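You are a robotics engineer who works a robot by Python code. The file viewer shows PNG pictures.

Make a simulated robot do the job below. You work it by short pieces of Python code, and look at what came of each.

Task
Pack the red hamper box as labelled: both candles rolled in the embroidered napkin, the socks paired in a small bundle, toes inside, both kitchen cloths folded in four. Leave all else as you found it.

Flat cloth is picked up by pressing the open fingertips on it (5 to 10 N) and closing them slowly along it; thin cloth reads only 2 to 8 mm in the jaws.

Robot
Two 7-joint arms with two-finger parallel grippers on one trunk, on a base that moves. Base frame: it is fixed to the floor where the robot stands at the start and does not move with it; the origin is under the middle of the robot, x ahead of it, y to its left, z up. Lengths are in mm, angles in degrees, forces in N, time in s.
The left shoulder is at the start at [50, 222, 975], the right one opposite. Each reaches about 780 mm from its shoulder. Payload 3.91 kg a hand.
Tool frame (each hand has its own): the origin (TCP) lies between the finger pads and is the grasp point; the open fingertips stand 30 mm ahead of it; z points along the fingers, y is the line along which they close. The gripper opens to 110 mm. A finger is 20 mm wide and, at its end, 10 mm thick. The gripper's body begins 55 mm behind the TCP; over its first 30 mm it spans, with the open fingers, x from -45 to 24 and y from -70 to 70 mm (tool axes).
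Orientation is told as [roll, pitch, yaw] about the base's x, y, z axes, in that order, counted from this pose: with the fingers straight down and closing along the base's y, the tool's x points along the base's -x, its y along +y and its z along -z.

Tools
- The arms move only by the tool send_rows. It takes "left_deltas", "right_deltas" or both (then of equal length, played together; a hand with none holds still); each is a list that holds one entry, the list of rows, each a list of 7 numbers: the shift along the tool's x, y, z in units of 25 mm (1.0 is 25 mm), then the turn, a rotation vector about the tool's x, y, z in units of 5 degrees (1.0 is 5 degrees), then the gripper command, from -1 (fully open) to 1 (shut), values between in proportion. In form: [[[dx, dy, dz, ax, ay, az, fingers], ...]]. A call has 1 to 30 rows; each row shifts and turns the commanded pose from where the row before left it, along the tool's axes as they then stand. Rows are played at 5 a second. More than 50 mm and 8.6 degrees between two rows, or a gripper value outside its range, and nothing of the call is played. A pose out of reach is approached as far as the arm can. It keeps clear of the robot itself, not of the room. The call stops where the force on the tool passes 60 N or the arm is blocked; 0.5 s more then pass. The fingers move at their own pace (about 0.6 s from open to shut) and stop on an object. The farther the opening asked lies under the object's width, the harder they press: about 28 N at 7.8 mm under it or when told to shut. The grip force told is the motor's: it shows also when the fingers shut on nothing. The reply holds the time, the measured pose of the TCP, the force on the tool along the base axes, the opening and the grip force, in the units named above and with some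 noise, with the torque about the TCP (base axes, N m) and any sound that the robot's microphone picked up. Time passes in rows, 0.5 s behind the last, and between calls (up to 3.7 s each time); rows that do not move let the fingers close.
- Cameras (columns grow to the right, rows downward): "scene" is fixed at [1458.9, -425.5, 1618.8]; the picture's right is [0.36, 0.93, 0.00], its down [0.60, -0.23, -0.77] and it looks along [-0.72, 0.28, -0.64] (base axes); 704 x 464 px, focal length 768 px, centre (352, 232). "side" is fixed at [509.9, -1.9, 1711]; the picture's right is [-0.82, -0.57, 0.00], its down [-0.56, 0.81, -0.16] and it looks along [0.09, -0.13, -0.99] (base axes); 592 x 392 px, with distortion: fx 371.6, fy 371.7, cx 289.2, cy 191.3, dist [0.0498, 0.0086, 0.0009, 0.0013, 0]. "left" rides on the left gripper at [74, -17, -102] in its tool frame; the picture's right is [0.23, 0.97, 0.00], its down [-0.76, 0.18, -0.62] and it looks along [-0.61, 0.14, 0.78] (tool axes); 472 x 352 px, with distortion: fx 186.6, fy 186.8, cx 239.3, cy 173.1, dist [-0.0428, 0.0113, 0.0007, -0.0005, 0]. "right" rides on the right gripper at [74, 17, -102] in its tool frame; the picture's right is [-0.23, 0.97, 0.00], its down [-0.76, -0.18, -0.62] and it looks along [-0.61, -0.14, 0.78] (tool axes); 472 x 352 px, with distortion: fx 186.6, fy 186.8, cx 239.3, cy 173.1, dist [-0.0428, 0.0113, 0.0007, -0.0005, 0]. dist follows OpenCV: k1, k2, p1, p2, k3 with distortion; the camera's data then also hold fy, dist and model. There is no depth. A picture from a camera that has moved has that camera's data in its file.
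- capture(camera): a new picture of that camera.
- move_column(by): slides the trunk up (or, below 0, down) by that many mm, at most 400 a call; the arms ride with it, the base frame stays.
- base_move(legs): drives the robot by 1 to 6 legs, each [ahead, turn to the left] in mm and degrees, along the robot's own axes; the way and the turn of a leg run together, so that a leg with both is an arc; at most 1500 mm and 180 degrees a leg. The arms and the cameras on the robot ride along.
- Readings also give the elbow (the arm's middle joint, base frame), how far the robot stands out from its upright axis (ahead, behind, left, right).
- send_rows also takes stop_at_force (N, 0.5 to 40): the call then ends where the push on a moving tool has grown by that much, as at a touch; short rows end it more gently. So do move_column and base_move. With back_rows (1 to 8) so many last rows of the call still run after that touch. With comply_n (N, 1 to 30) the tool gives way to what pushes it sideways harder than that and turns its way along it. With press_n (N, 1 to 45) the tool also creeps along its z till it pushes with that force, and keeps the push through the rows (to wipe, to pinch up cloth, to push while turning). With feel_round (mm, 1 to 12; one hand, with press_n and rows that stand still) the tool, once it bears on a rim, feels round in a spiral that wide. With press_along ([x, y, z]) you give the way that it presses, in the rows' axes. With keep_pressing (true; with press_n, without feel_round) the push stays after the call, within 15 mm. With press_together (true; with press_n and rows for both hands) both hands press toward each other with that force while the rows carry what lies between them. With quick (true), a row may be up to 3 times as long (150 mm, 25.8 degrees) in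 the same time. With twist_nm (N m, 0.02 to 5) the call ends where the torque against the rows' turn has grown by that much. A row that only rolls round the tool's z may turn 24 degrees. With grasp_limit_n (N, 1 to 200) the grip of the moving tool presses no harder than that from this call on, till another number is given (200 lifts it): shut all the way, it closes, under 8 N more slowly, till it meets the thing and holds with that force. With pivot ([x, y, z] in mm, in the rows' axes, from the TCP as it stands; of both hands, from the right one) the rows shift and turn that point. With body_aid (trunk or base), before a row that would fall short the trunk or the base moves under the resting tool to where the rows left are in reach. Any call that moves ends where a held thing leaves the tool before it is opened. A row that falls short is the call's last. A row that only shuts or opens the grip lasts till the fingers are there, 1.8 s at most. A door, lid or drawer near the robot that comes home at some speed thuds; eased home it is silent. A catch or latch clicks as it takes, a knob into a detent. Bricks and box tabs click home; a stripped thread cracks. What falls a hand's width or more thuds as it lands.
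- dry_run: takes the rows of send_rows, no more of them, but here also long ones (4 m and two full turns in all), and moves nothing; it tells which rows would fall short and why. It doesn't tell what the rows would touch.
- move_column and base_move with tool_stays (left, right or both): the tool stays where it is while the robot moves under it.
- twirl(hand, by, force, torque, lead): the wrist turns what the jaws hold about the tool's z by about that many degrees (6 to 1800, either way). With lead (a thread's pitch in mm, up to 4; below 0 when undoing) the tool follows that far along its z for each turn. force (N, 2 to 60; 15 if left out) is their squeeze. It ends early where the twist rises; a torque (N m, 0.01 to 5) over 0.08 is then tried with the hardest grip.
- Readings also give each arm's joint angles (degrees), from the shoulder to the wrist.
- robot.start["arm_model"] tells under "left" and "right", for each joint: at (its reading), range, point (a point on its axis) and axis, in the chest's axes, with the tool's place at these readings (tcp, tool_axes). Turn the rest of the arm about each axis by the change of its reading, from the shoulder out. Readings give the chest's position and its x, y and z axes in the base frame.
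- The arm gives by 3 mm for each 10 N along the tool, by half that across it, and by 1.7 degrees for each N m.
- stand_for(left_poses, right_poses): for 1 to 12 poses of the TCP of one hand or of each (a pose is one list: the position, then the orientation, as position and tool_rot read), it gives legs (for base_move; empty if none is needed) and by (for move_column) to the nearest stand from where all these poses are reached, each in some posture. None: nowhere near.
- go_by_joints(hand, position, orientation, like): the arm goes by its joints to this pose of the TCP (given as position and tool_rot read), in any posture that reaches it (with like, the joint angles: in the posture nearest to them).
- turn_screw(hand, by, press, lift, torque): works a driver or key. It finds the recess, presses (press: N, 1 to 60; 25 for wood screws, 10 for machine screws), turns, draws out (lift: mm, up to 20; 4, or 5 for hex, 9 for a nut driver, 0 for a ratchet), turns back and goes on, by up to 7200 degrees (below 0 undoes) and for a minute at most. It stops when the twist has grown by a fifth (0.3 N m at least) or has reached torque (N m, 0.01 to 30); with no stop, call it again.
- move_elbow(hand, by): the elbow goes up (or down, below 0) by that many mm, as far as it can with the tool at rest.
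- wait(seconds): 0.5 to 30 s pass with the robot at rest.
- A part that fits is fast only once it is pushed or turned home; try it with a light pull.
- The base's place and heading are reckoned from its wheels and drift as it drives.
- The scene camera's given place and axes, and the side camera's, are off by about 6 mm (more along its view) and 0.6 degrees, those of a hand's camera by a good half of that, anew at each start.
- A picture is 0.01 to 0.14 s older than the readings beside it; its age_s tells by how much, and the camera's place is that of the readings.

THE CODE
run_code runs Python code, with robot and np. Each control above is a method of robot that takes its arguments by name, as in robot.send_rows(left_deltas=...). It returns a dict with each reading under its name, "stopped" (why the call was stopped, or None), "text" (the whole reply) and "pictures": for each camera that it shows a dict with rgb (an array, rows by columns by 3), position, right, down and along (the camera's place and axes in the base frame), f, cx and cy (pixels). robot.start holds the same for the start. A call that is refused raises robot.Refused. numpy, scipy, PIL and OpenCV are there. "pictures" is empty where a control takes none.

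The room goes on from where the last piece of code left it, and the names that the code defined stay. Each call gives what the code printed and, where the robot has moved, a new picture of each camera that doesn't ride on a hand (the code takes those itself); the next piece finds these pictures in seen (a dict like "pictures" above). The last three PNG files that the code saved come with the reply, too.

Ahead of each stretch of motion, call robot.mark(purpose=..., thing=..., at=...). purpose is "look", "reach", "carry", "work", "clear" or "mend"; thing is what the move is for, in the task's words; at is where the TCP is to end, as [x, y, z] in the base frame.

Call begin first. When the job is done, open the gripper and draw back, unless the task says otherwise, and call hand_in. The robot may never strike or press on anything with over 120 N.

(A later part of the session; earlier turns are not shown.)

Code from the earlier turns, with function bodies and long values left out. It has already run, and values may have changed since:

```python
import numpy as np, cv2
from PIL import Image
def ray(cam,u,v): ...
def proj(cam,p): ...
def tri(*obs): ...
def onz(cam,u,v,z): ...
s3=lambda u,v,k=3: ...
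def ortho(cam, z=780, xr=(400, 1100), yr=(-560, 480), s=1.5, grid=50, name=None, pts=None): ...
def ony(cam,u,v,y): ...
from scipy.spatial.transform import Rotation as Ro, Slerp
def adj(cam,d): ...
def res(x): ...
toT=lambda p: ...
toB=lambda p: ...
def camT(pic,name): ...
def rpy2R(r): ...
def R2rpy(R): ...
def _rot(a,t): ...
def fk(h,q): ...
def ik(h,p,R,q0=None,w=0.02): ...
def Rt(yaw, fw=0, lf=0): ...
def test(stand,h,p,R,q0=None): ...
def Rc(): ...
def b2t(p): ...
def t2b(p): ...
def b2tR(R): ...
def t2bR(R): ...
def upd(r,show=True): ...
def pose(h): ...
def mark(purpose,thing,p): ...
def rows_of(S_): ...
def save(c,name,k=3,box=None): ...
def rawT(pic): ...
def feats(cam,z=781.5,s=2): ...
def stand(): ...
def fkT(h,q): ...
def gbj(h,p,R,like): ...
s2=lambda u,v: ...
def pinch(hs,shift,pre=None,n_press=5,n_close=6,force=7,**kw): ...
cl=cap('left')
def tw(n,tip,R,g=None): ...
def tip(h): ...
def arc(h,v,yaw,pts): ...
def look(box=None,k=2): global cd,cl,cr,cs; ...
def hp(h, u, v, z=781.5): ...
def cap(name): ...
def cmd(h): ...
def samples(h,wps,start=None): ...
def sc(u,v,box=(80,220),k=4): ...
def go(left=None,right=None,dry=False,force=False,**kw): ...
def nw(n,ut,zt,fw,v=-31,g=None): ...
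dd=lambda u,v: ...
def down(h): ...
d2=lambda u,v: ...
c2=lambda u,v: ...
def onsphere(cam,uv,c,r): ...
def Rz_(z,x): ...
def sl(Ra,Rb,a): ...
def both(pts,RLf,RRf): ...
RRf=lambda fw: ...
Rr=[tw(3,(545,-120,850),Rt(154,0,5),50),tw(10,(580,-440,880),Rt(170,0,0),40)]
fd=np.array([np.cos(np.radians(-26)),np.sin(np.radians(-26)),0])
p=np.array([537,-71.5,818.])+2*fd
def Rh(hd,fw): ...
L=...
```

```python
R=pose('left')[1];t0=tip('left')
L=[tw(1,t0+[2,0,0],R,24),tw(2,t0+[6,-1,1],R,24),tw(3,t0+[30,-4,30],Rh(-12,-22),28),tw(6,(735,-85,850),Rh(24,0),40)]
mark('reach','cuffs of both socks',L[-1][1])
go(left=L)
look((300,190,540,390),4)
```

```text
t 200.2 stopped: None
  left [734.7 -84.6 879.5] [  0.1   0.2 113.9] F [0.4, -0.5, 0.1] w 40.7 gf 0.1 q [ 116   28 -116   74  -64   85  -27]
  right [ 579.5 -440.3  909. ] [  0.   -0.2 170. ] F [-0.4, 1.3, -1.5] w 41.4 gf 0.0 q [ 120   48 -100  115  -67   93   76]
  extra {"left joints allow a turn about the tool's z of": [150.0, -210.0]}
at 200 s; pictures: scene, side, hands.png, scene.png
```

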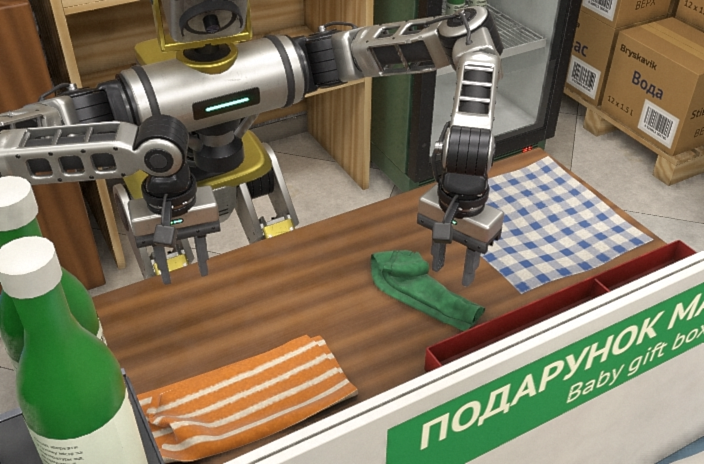

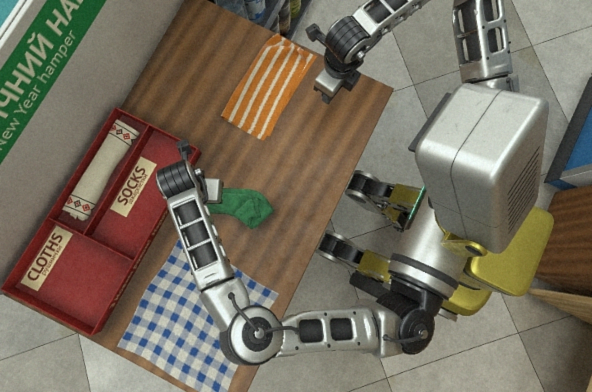

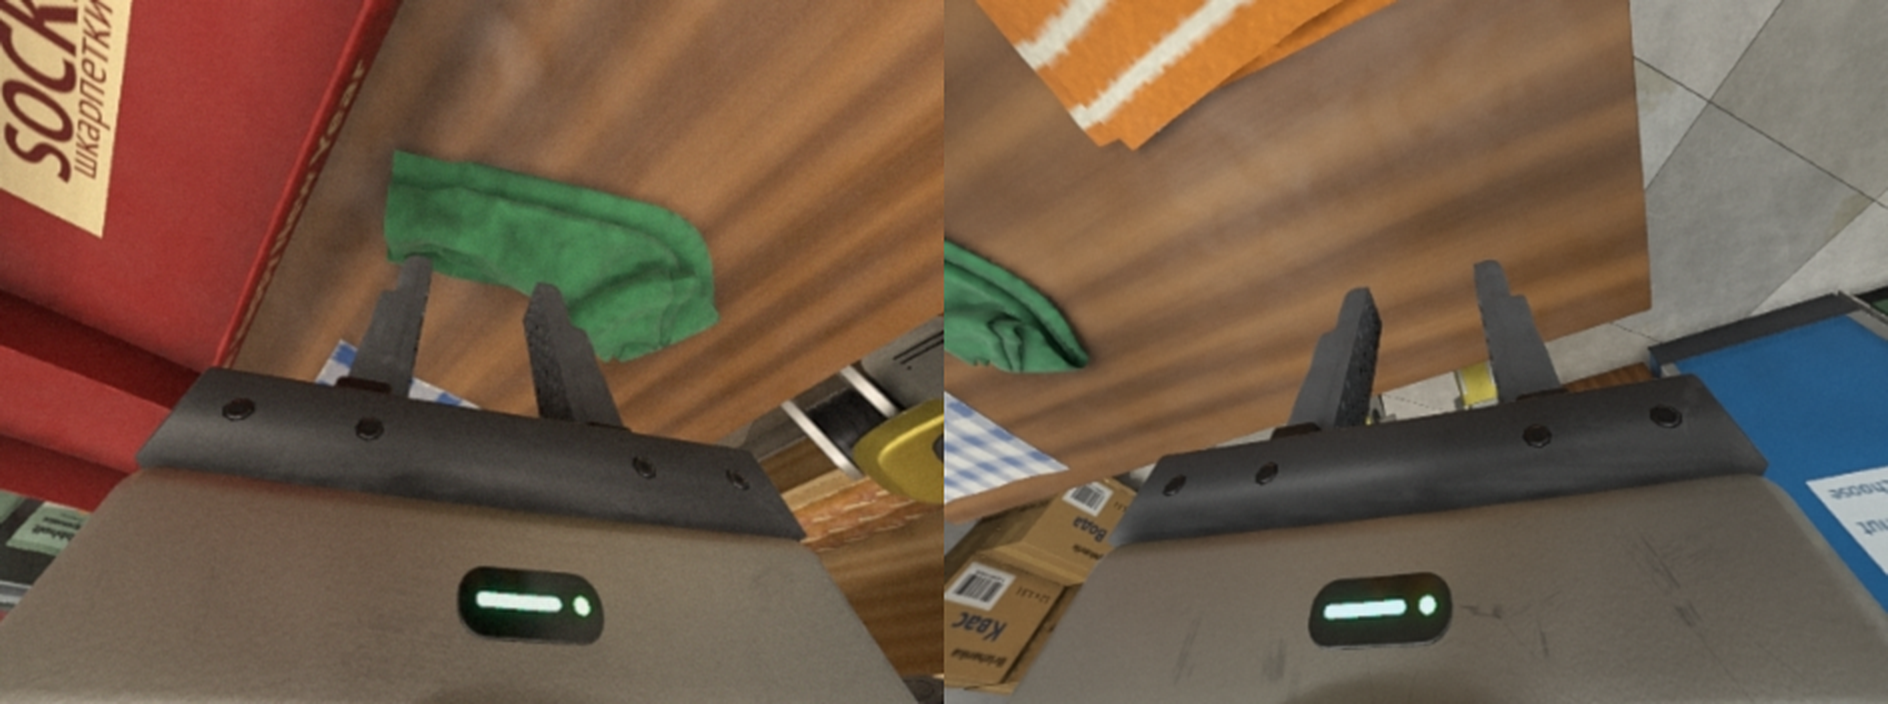

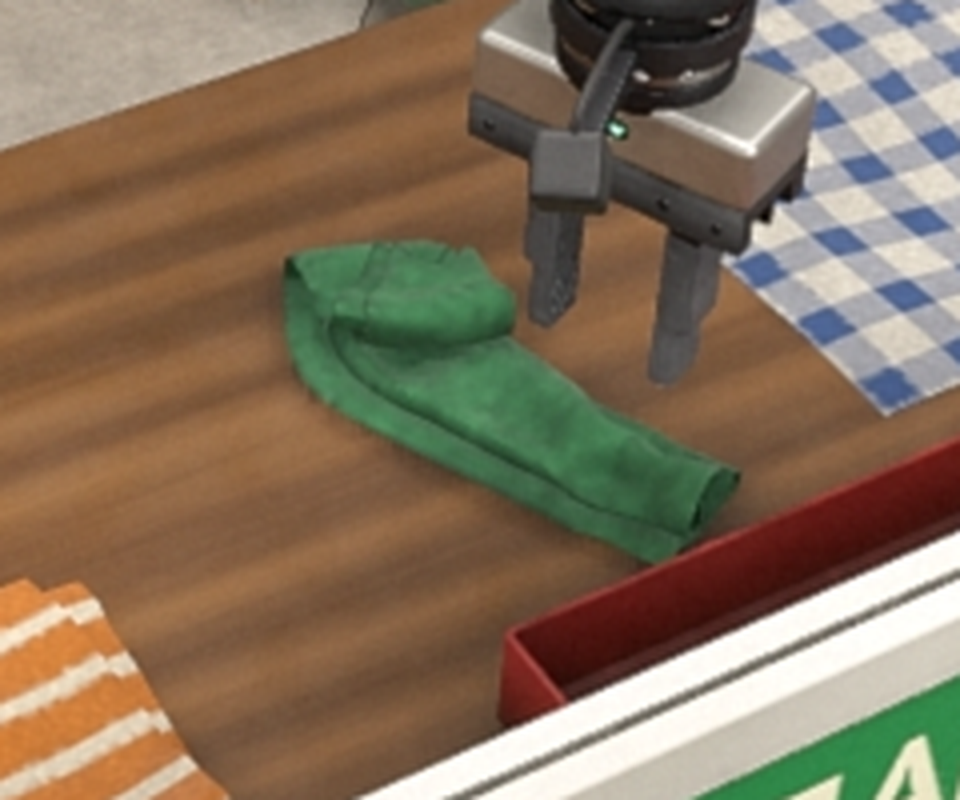

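```python
def orthos(cams,z,xr,yr,s=3,grid=20,name='o.png'):
    Image.fromarray(np.hstack([np.array(ortho(c,z=z,xr=xr,yr=yr,s=s,grid=grid)) for c in cams])).save(name)
orthos([cd,cs,cl],797,(560,810),(-180,-20),s=3.6)
save(cs,'scene.png',10,(360,235,450,310));save(cl,'left.png',9,(260,85,380,195))
```

```text
at 200 s; pictures: o.png, scene.png, left.png
```

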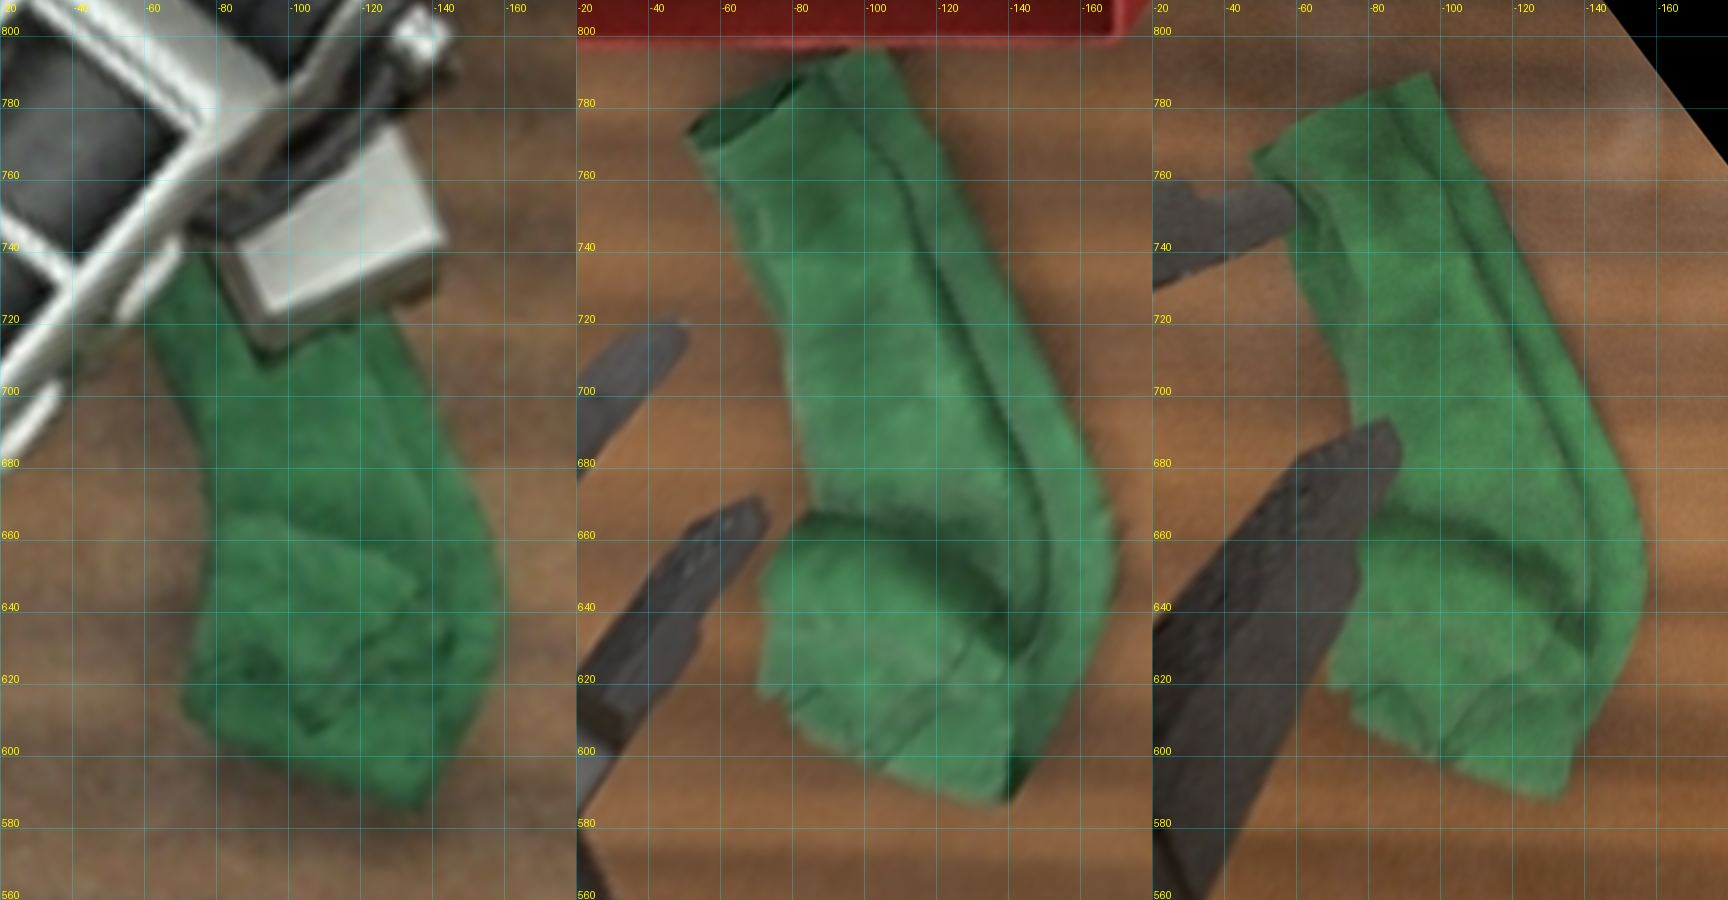

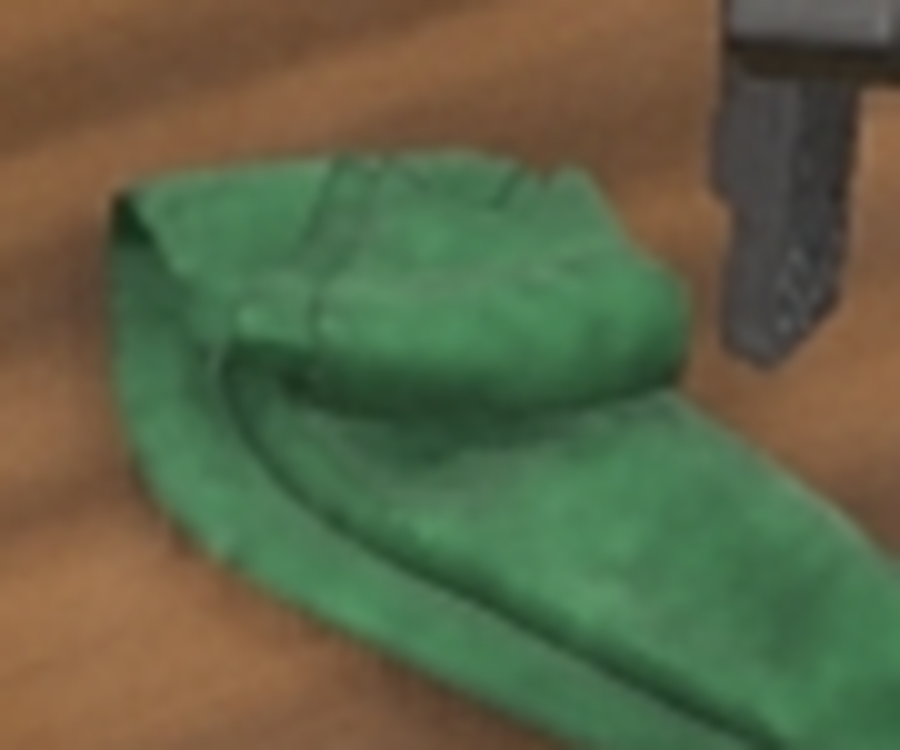

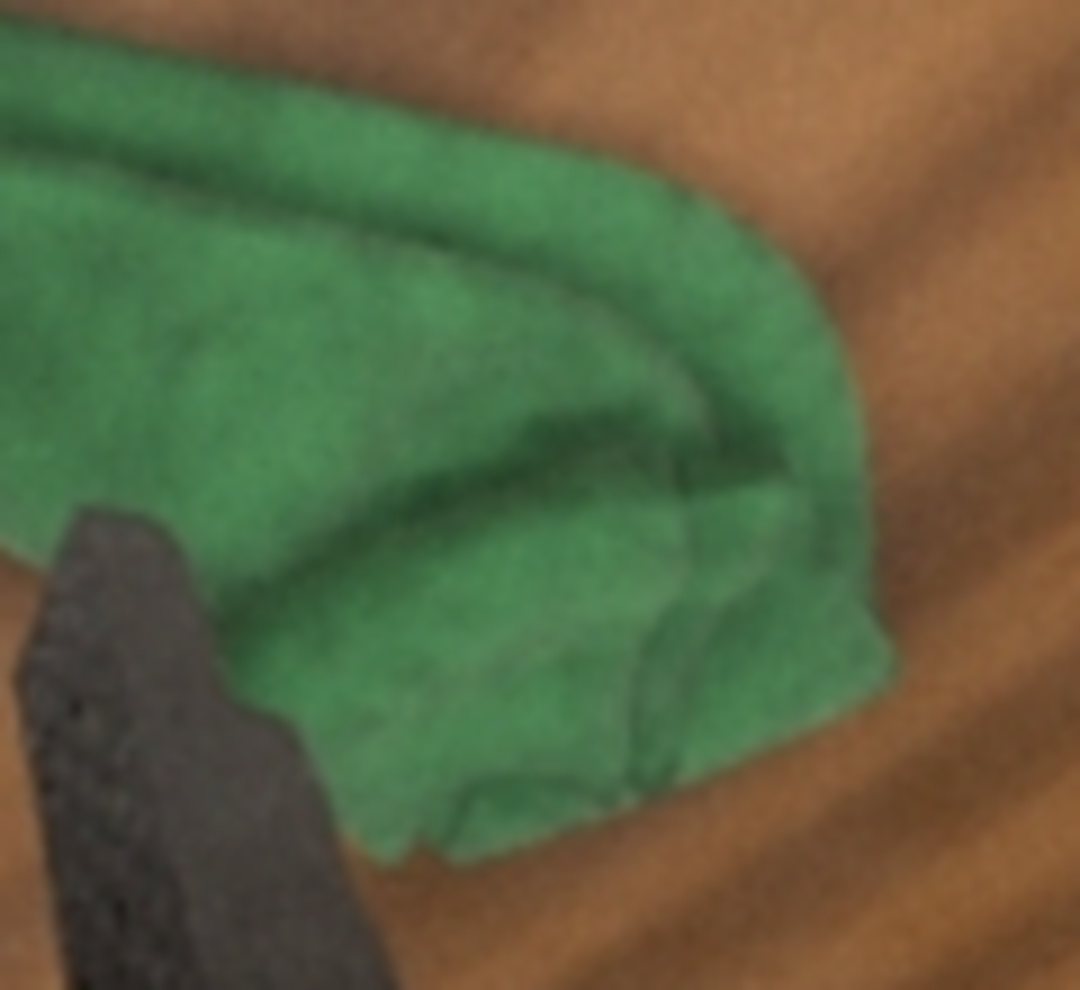

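```python
ld=np.array([np.cos(np.radians(22)),np.sin(np.radians(22)),0])
c=np.array([756,-77.5,0])
L=[tw(4,c+[0,0,812],Rh(22,0),35),tw(3,c+[0,0,790],Rh(22,0),35)]
mark('reach','cuffs of both socks',L[-1][1])
go(left=L)
cl=cap('left');save(cl,'left.png',5,(130,50,370,230))
```

```text
t 201.9 stopped: None
  left [756.  -77.  820.3] [  0.   -0.1 112. ] F [0.5, 0.1, 1.5] w 34.8 gf 0.1 q [ 109   27 -117   70  -68   80  -31]
  right [ 579.5 -440.3  909. ] [  0.   -0.2 170. ] F [-0.3, 1.3, -1.5] w 41.4 gf 0.0 q [ 120   48 -100  115  -67   93   76]
  extra {"left joints allow a turn about the tool's z of": [140.0, -210.0]}
at 202 s; pictures: scene, side, left.png
```

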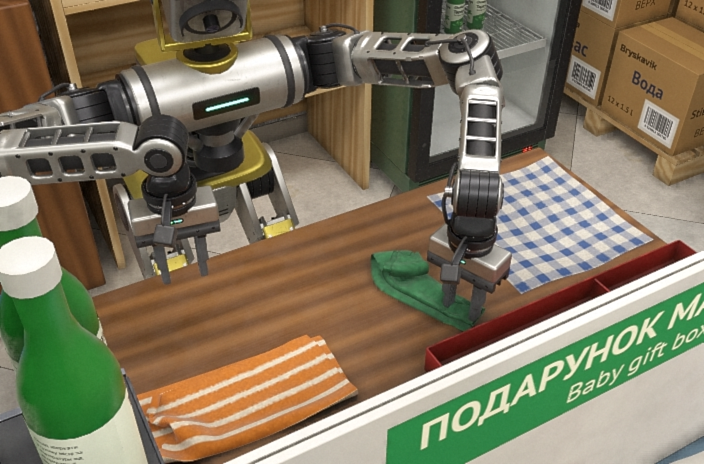

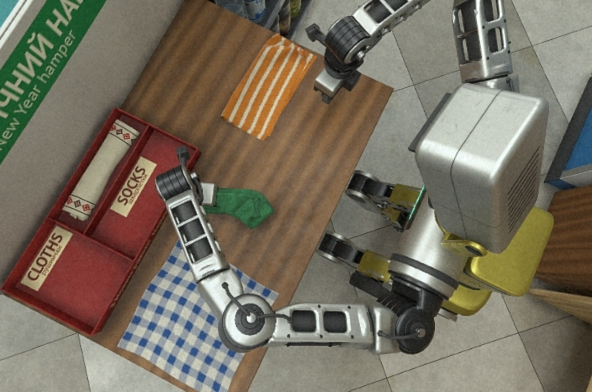

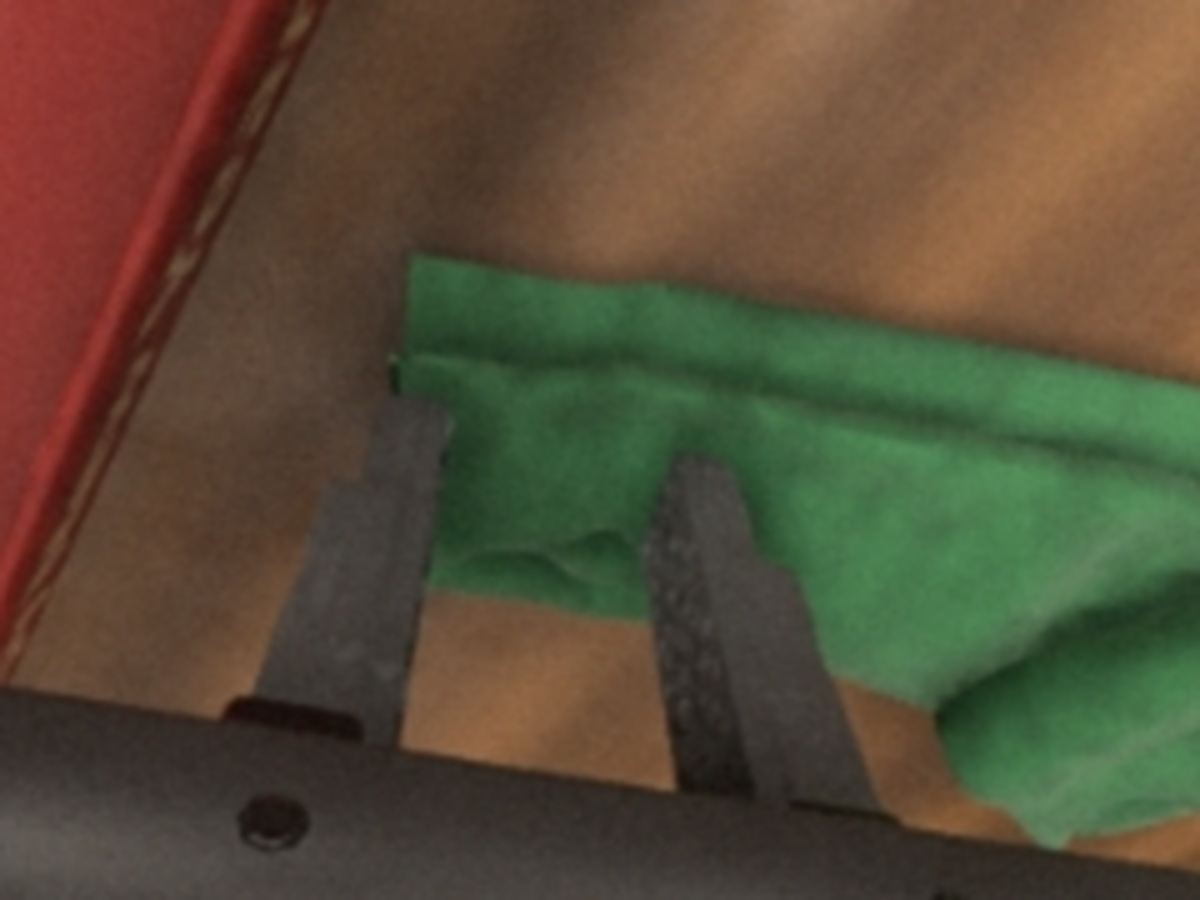

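```python
p=np.array([757.5,-77.5,816.])
mark('work','pinch up the cuffs of both socks',p-13*ld)
go(left=[(2,p,Rh(22,0),35),(2,None,None,35),(5,p-13*ld,None,0),(2,None,None,0)],press_n=7)
cl=cap('left');save(cl,'left.png',5,(130,50,370,230))
```

```text
t 204.6 stopped: None
  left [746.5 -82.9 815.8] [ -0.3  -0.2 112.1] F [1.7, 1.4, 6.4] w 7.5 gf 5.2 q [ 109   28 -117   73  -69   78  -28]
  right [ 579.3 -440.3  909.1] [  0.   -0.2 170. ] F [-0.3, 1.2, -1.5] w 41.4 gf 0.1 q [ 120   48 -100  115  -67   93   76]
  extra {'left_mean force': [1.86, 1.12, 6.58], 'right_mean force': [-0.33, 1.27, -1.46], "left joints allow a turn about the tool's z of": [140.0, -210.0]}
at 205 s; pictures: scene, side, left.png
```

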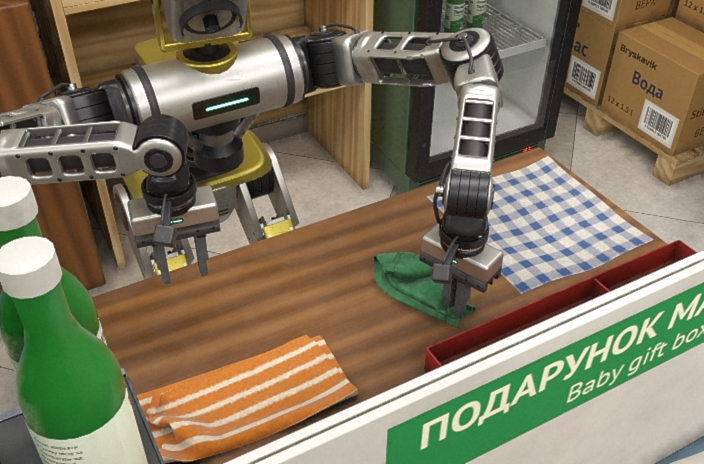

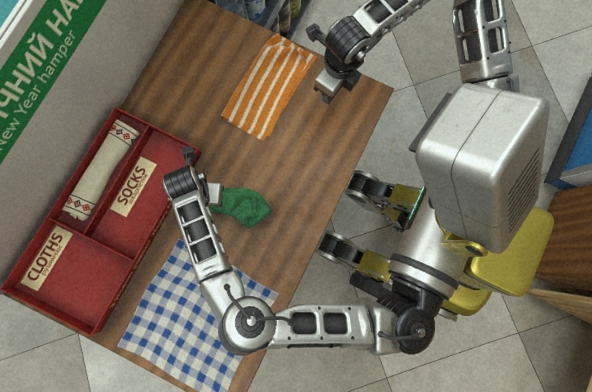

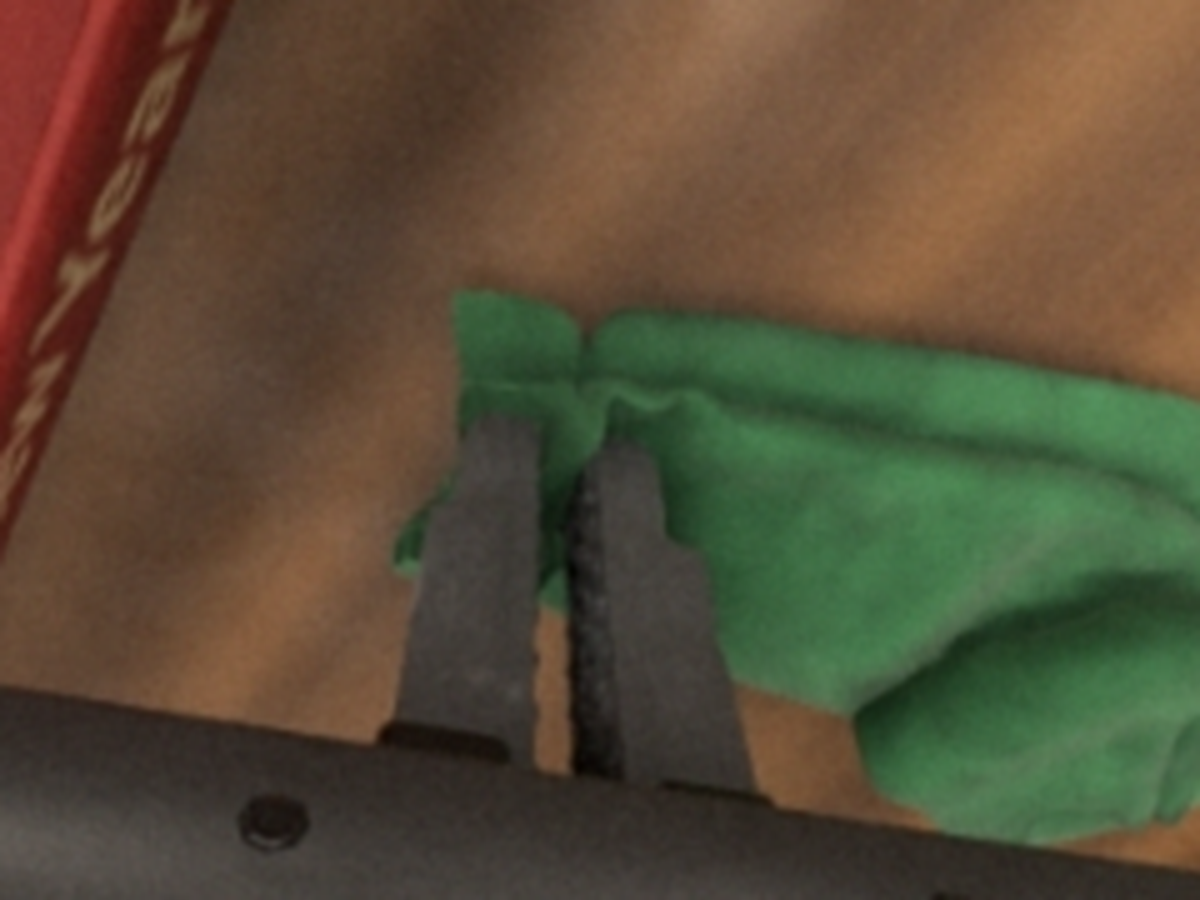

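```python
L=[tw(2,(741,-85,812),Rh(22,0),0),tw(2,(716,-91,845),Rh(17,7)),tw(2,(676,-96,858),Rh(9,15)),tw(2,(637,-96,843),Rh(2,23)),tw(2,(611,-93,821),Rh(-4,30)),tw(2,(601,-92,811),Rh(-8,34))]
mark('work','wrap the cuffs over the toes',L[-1][1])
go(left=L)
look((330,190,500,340),6);save(cl,'left.png',5,(130,50,370,230))
```

```text
t 207.7 stopped: None
  left [583.1 -89.4 836.4] [-34.    0.4  82. ] F [0.1, -0.2, 1.3] w 3.7 gf 28.1 q [ 127   55 -124  143 -115   65   -5]
  right [ 579.5 -440.5  908.9] [  0.   -0.3 170. ] F [-0.9, 1.1, -0.9] w 41.4 gf 0.0 q [ 120   48 -100  115  -67   93   76]
  extra {"left joints allow a turn about the tool's z of": [170.0, -180.0]}
at 208 s; pictures: scene, side, hands.png, scene.png, left.png
```

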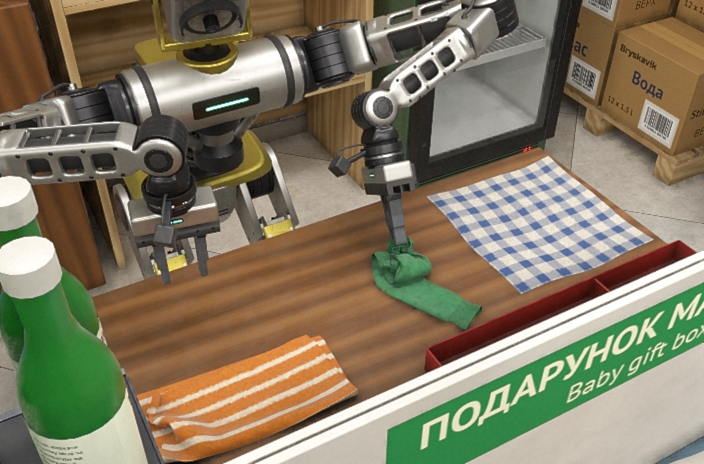

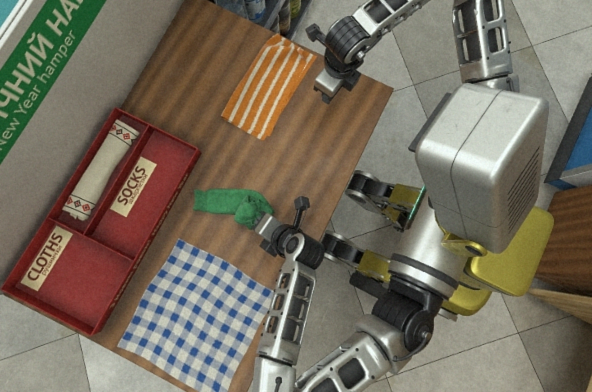

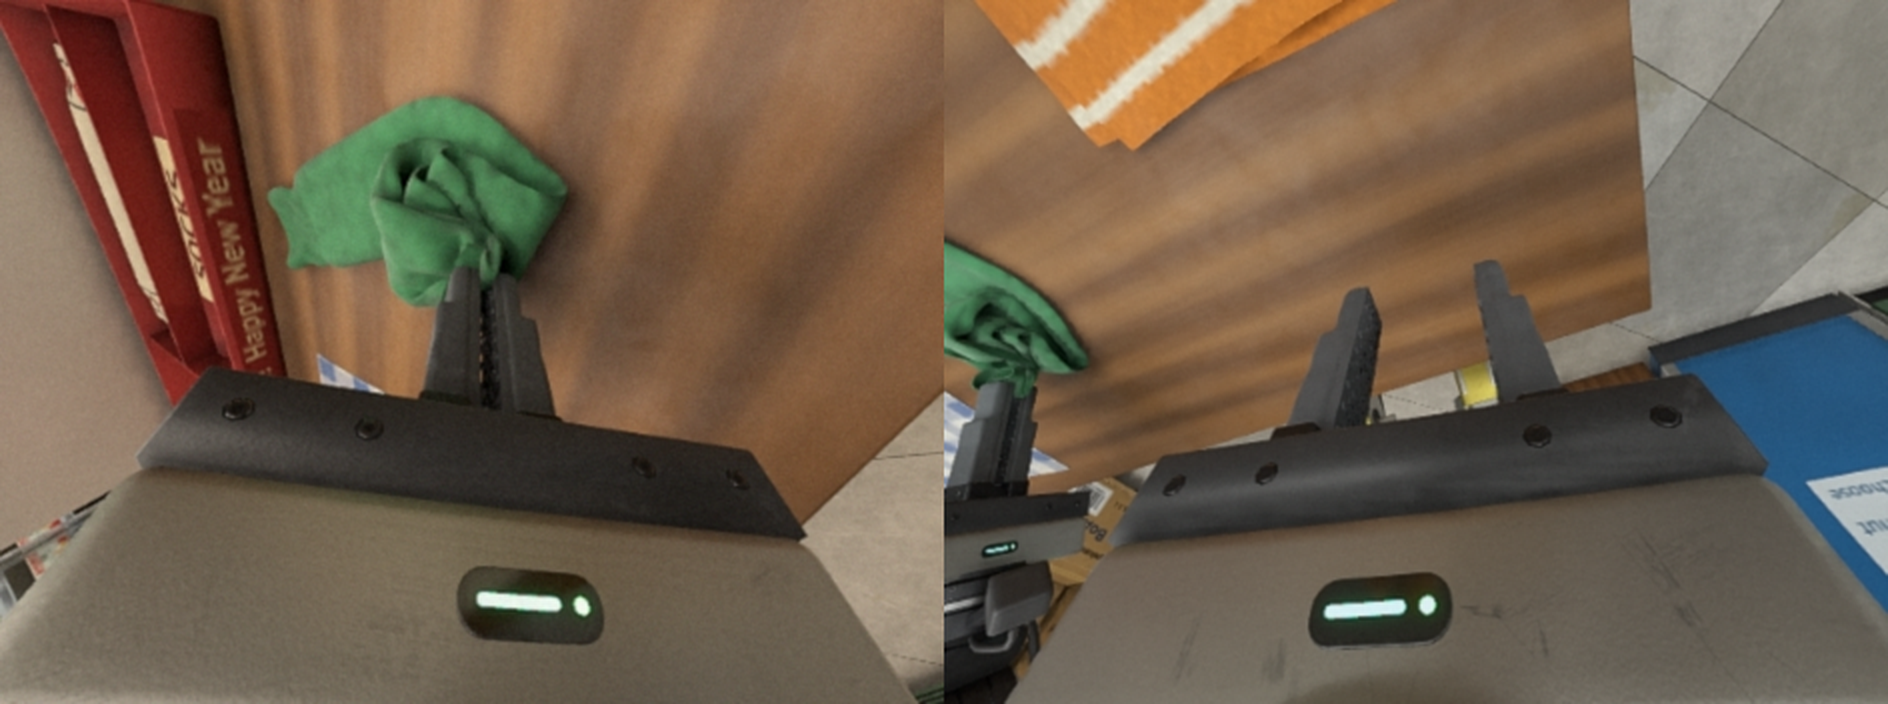

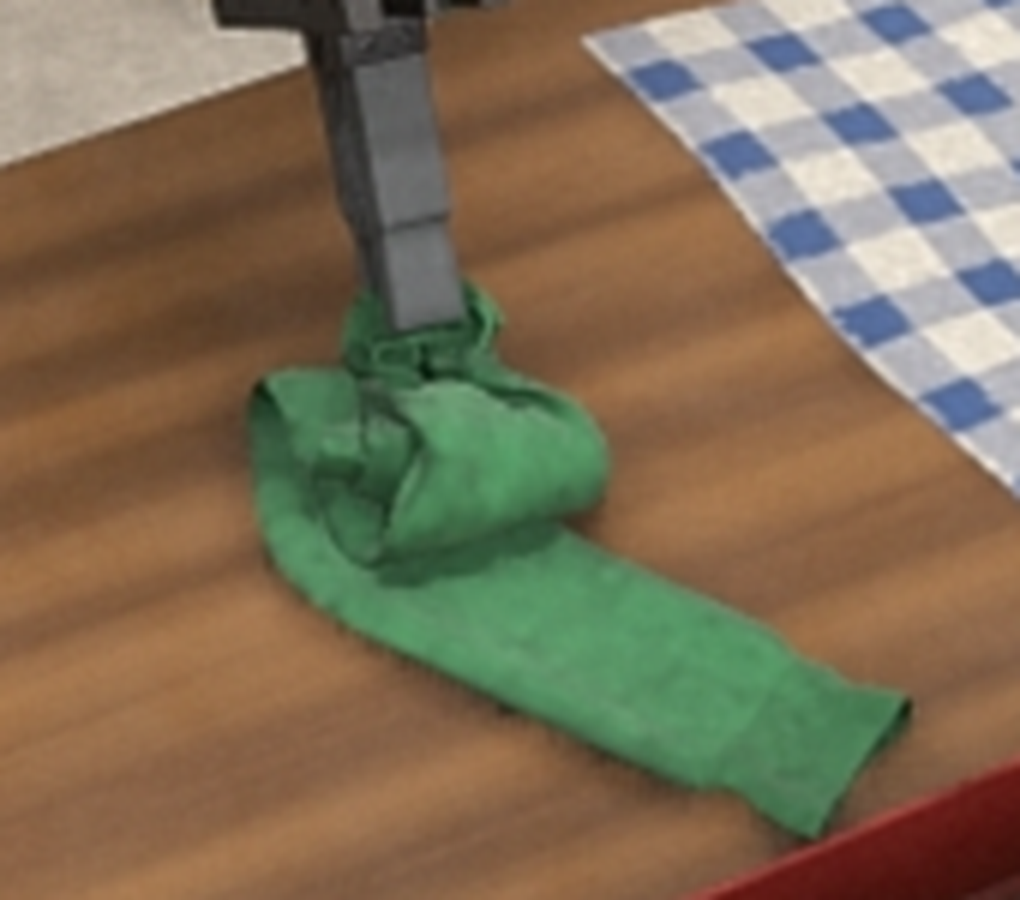

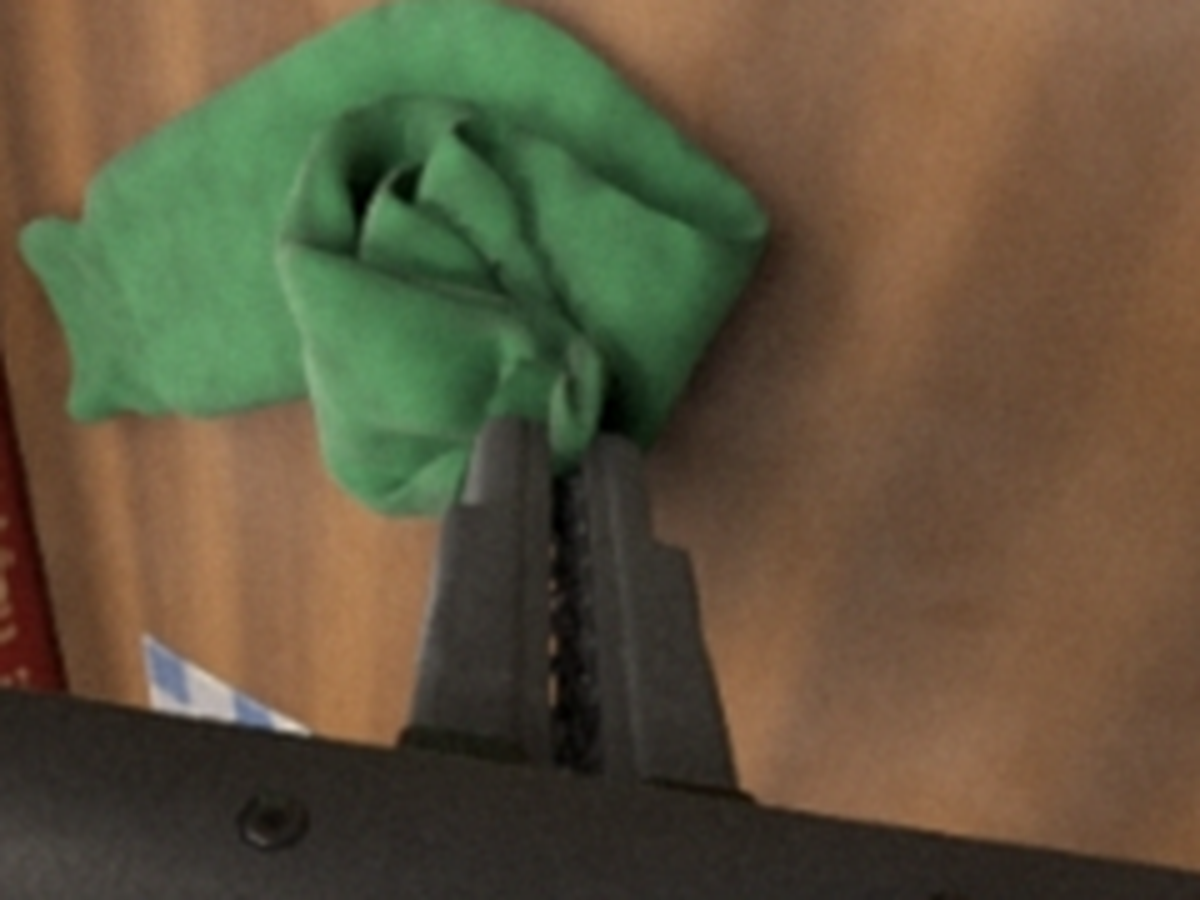

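```python
L=[tw(2,(594,-92,804),Rh(-8,26),0),tw(2,(588,-91,802),Rh(-8,22),20),tw(2,(572,-88,803),Rh(-8,14),22),tw(3,(575,-88,850),Rh(-4,6),30),tw(7,(735,-84,850),Rh(22,0),42)]
mark('mend','cuff of the lower sock',L[-1][1])
go(left=L)
look((330,190,500,340),6);orthos([cd,cs,cl],786,(560,810),(-180,-20),s=3.6)
```

```text
t 211.3 stopped: None
  left [735.5 -84.4 879.6] [  0.4  -0.2 111.9] F [0.1, -0.1, -0.8] w 40.3 gf 0.2 q [ 117   27 -118   74  -62   84  -30]
  right [ 579.5 -440.4  909. ] [  0.   -0.2 170. ] F [-0.9, 1.5, -1.3] w 41.4 gf 0.0 q [ 120   48 -100  115  -67   93   76]
  extra {"left joints allow a turn about the tool's z of": [140.0, -210.0]}
at 211 s; pictures: scene, side, hands.png, scene.png, o.png
```

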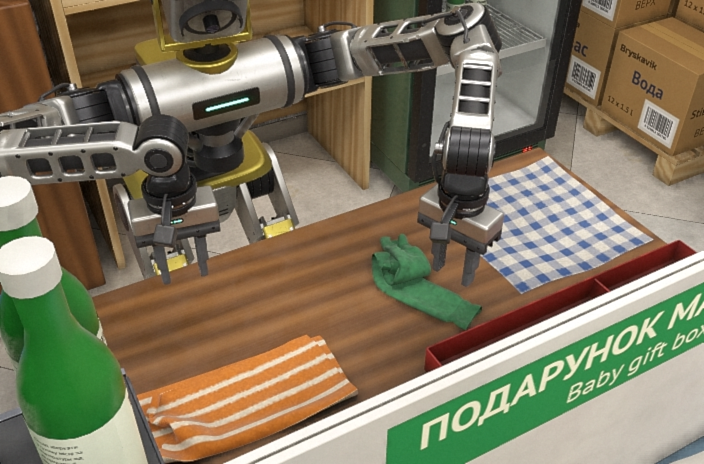

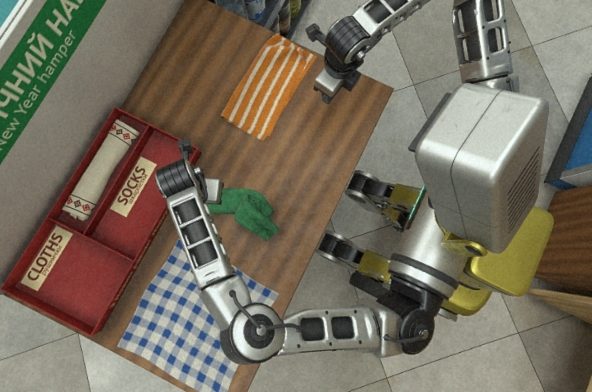

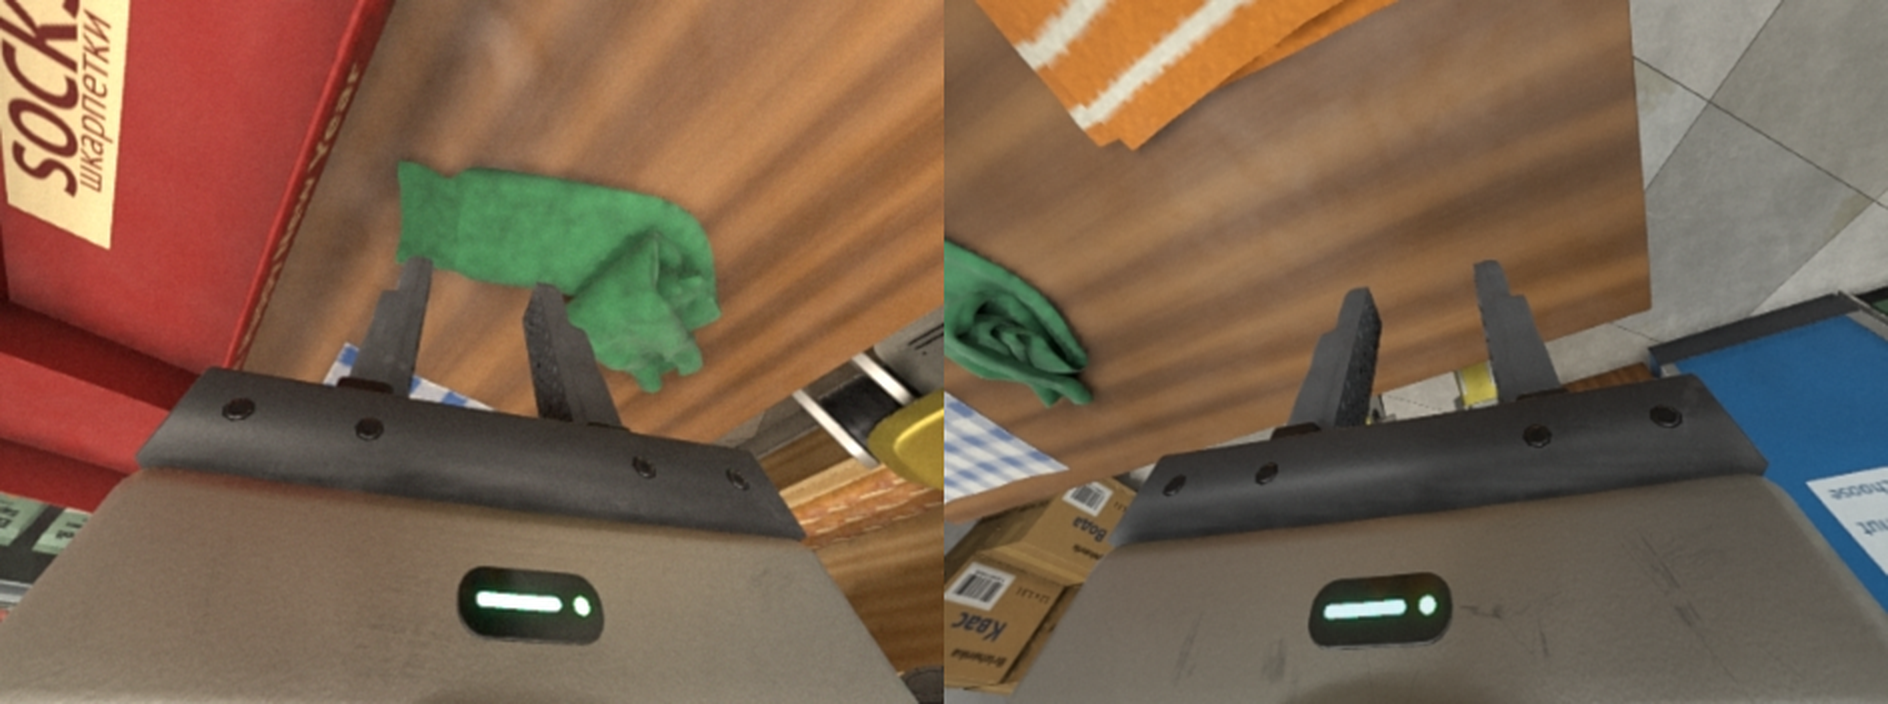

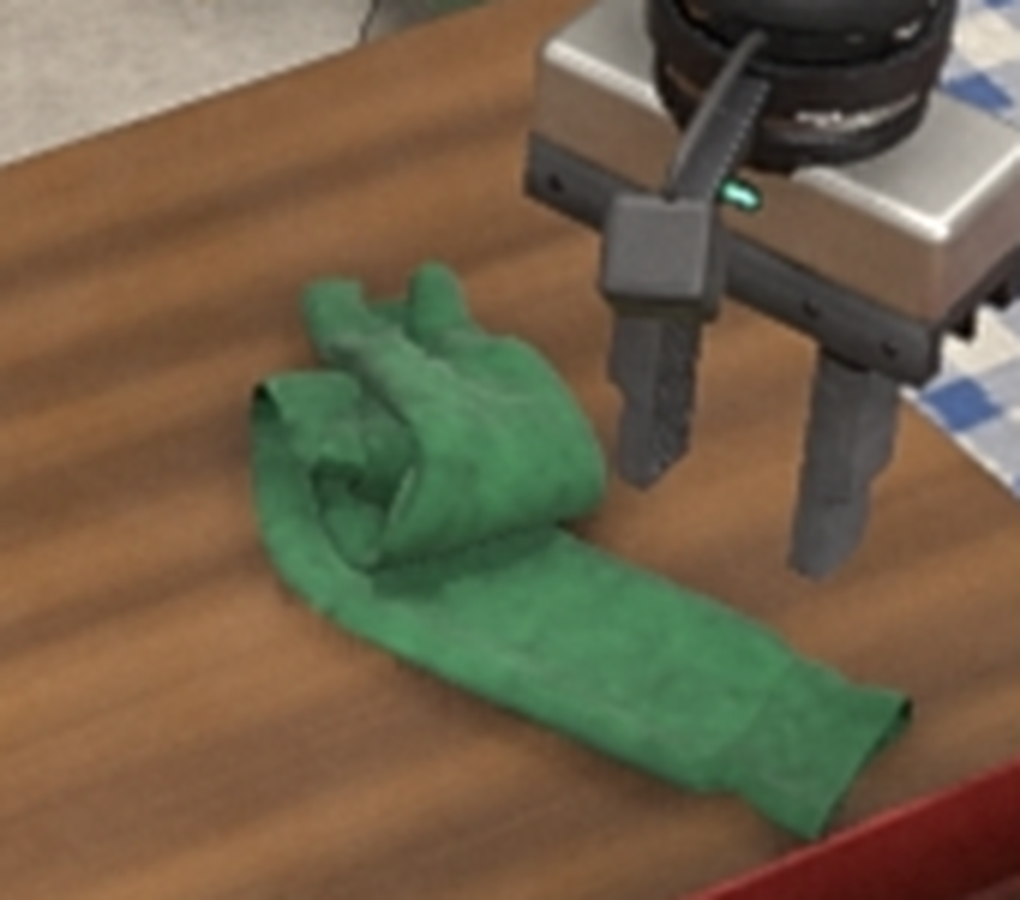

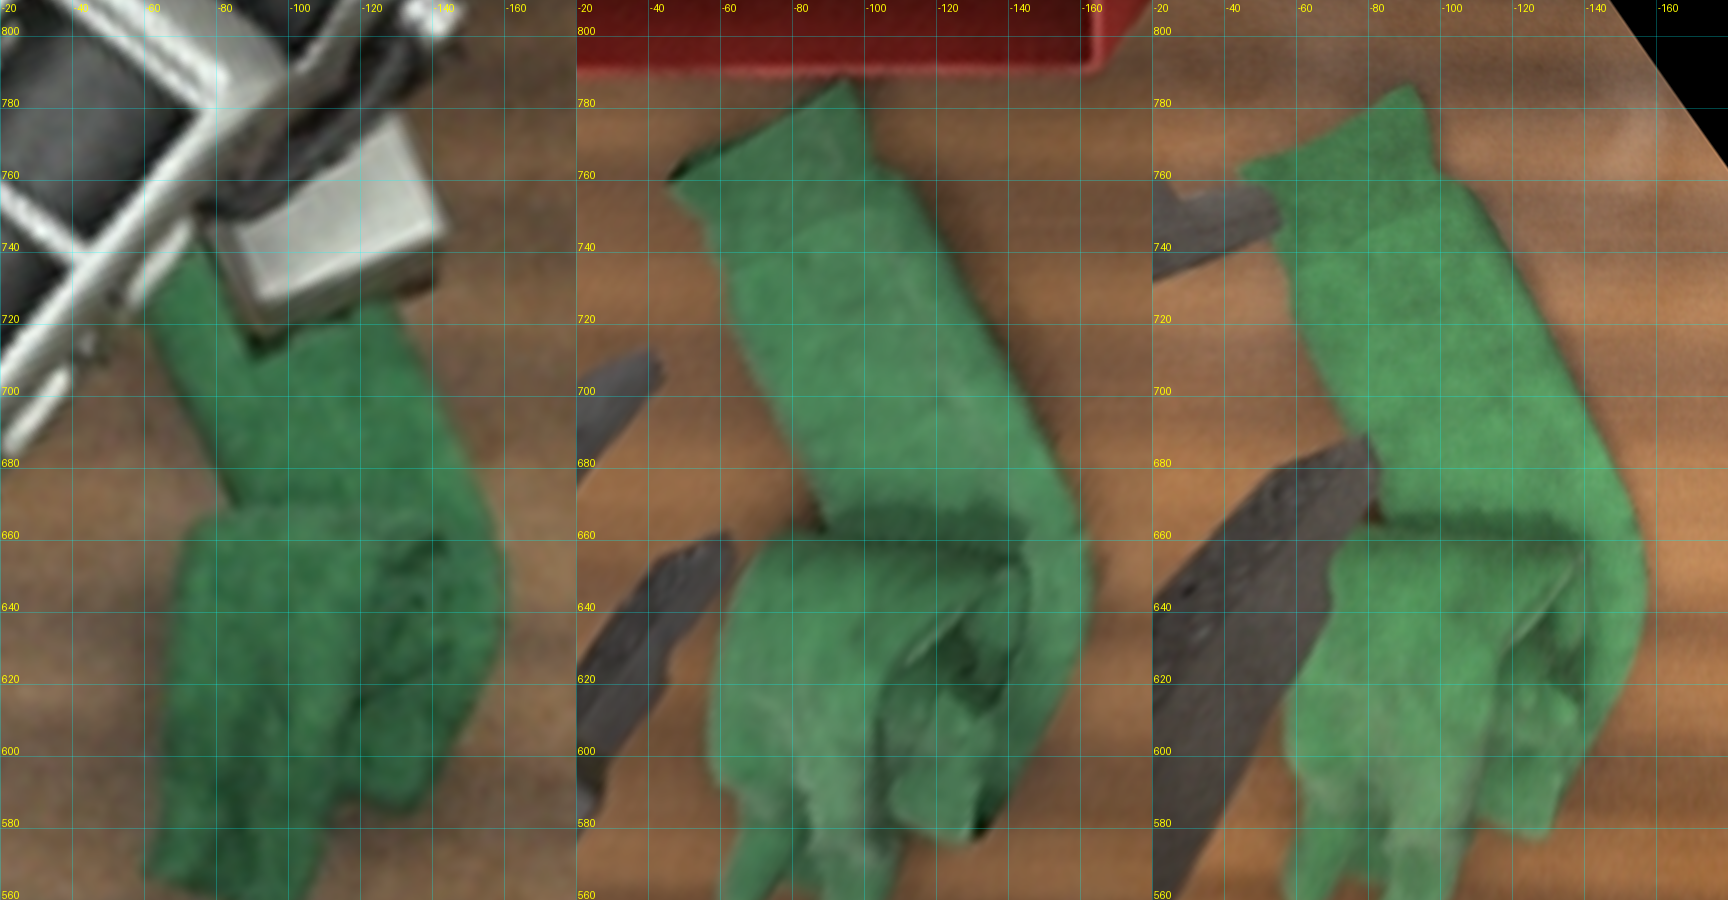

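```python
c=np.array([749,-79.5,0])
mark('mend','cuff of the lower sock',c+[0,0,816])
go(left=[tw(4,c+[0,0,808],Rh(23,0),40),tw(3,c+[0,0,786],Rh(23,0),40)])
p=c+[0,0,814]
go(left=[(3,p,Rh(23,0),40),(5,p-15*ld,None,0),(2,None,None,0)],press_n=7)
cl=cap('left');save(cl,'left.png',5,(130,50,370,230))
```

```text
t 213.0 stopped: None
  left [748.6 -79.2 815.4] [ -0.4   0.  112.9] F [1.1, -0.3, 1.3] w 40.3 gf 0.1 q [ 110   27 -120   73  -66   77  -29]
  right [ 579.6 -440.3  909. ] [  0.   -0.2 170. ] F [-1.0, 1.6, -1.4] w 41.4 gf 0.1 q [ 120   48 -100  115  -67   93   76]
  extra {"left joints allow a turn about the tool's z of": [140.0, -210.0]}
t 215.2 stopped: None
  left [737.1 -85.5 812.5] [ -0.2   0.1 113. ] F [2.6, 1.1, 7.3] w 4.0 gf 18.2 q [ 111   28 -120   77  -67   76  -26]
  right [ 579.2 -440.4  909. ] [  0.   -0.2 170. ] F [-1.0, 1.6, -1.4] w 41.4 gf 0.1 q [ 120   48 -100  115  -67   93   76]
  extra {'left_mean force': [2.58, 1.07, 7.35], 'right_mean force': [-1.02, 1.62, -1.43], "left joints allow a turn about the tool's z of": [150.0, -210.0]}
at 215 s; pictures: scene, side, left.png
```

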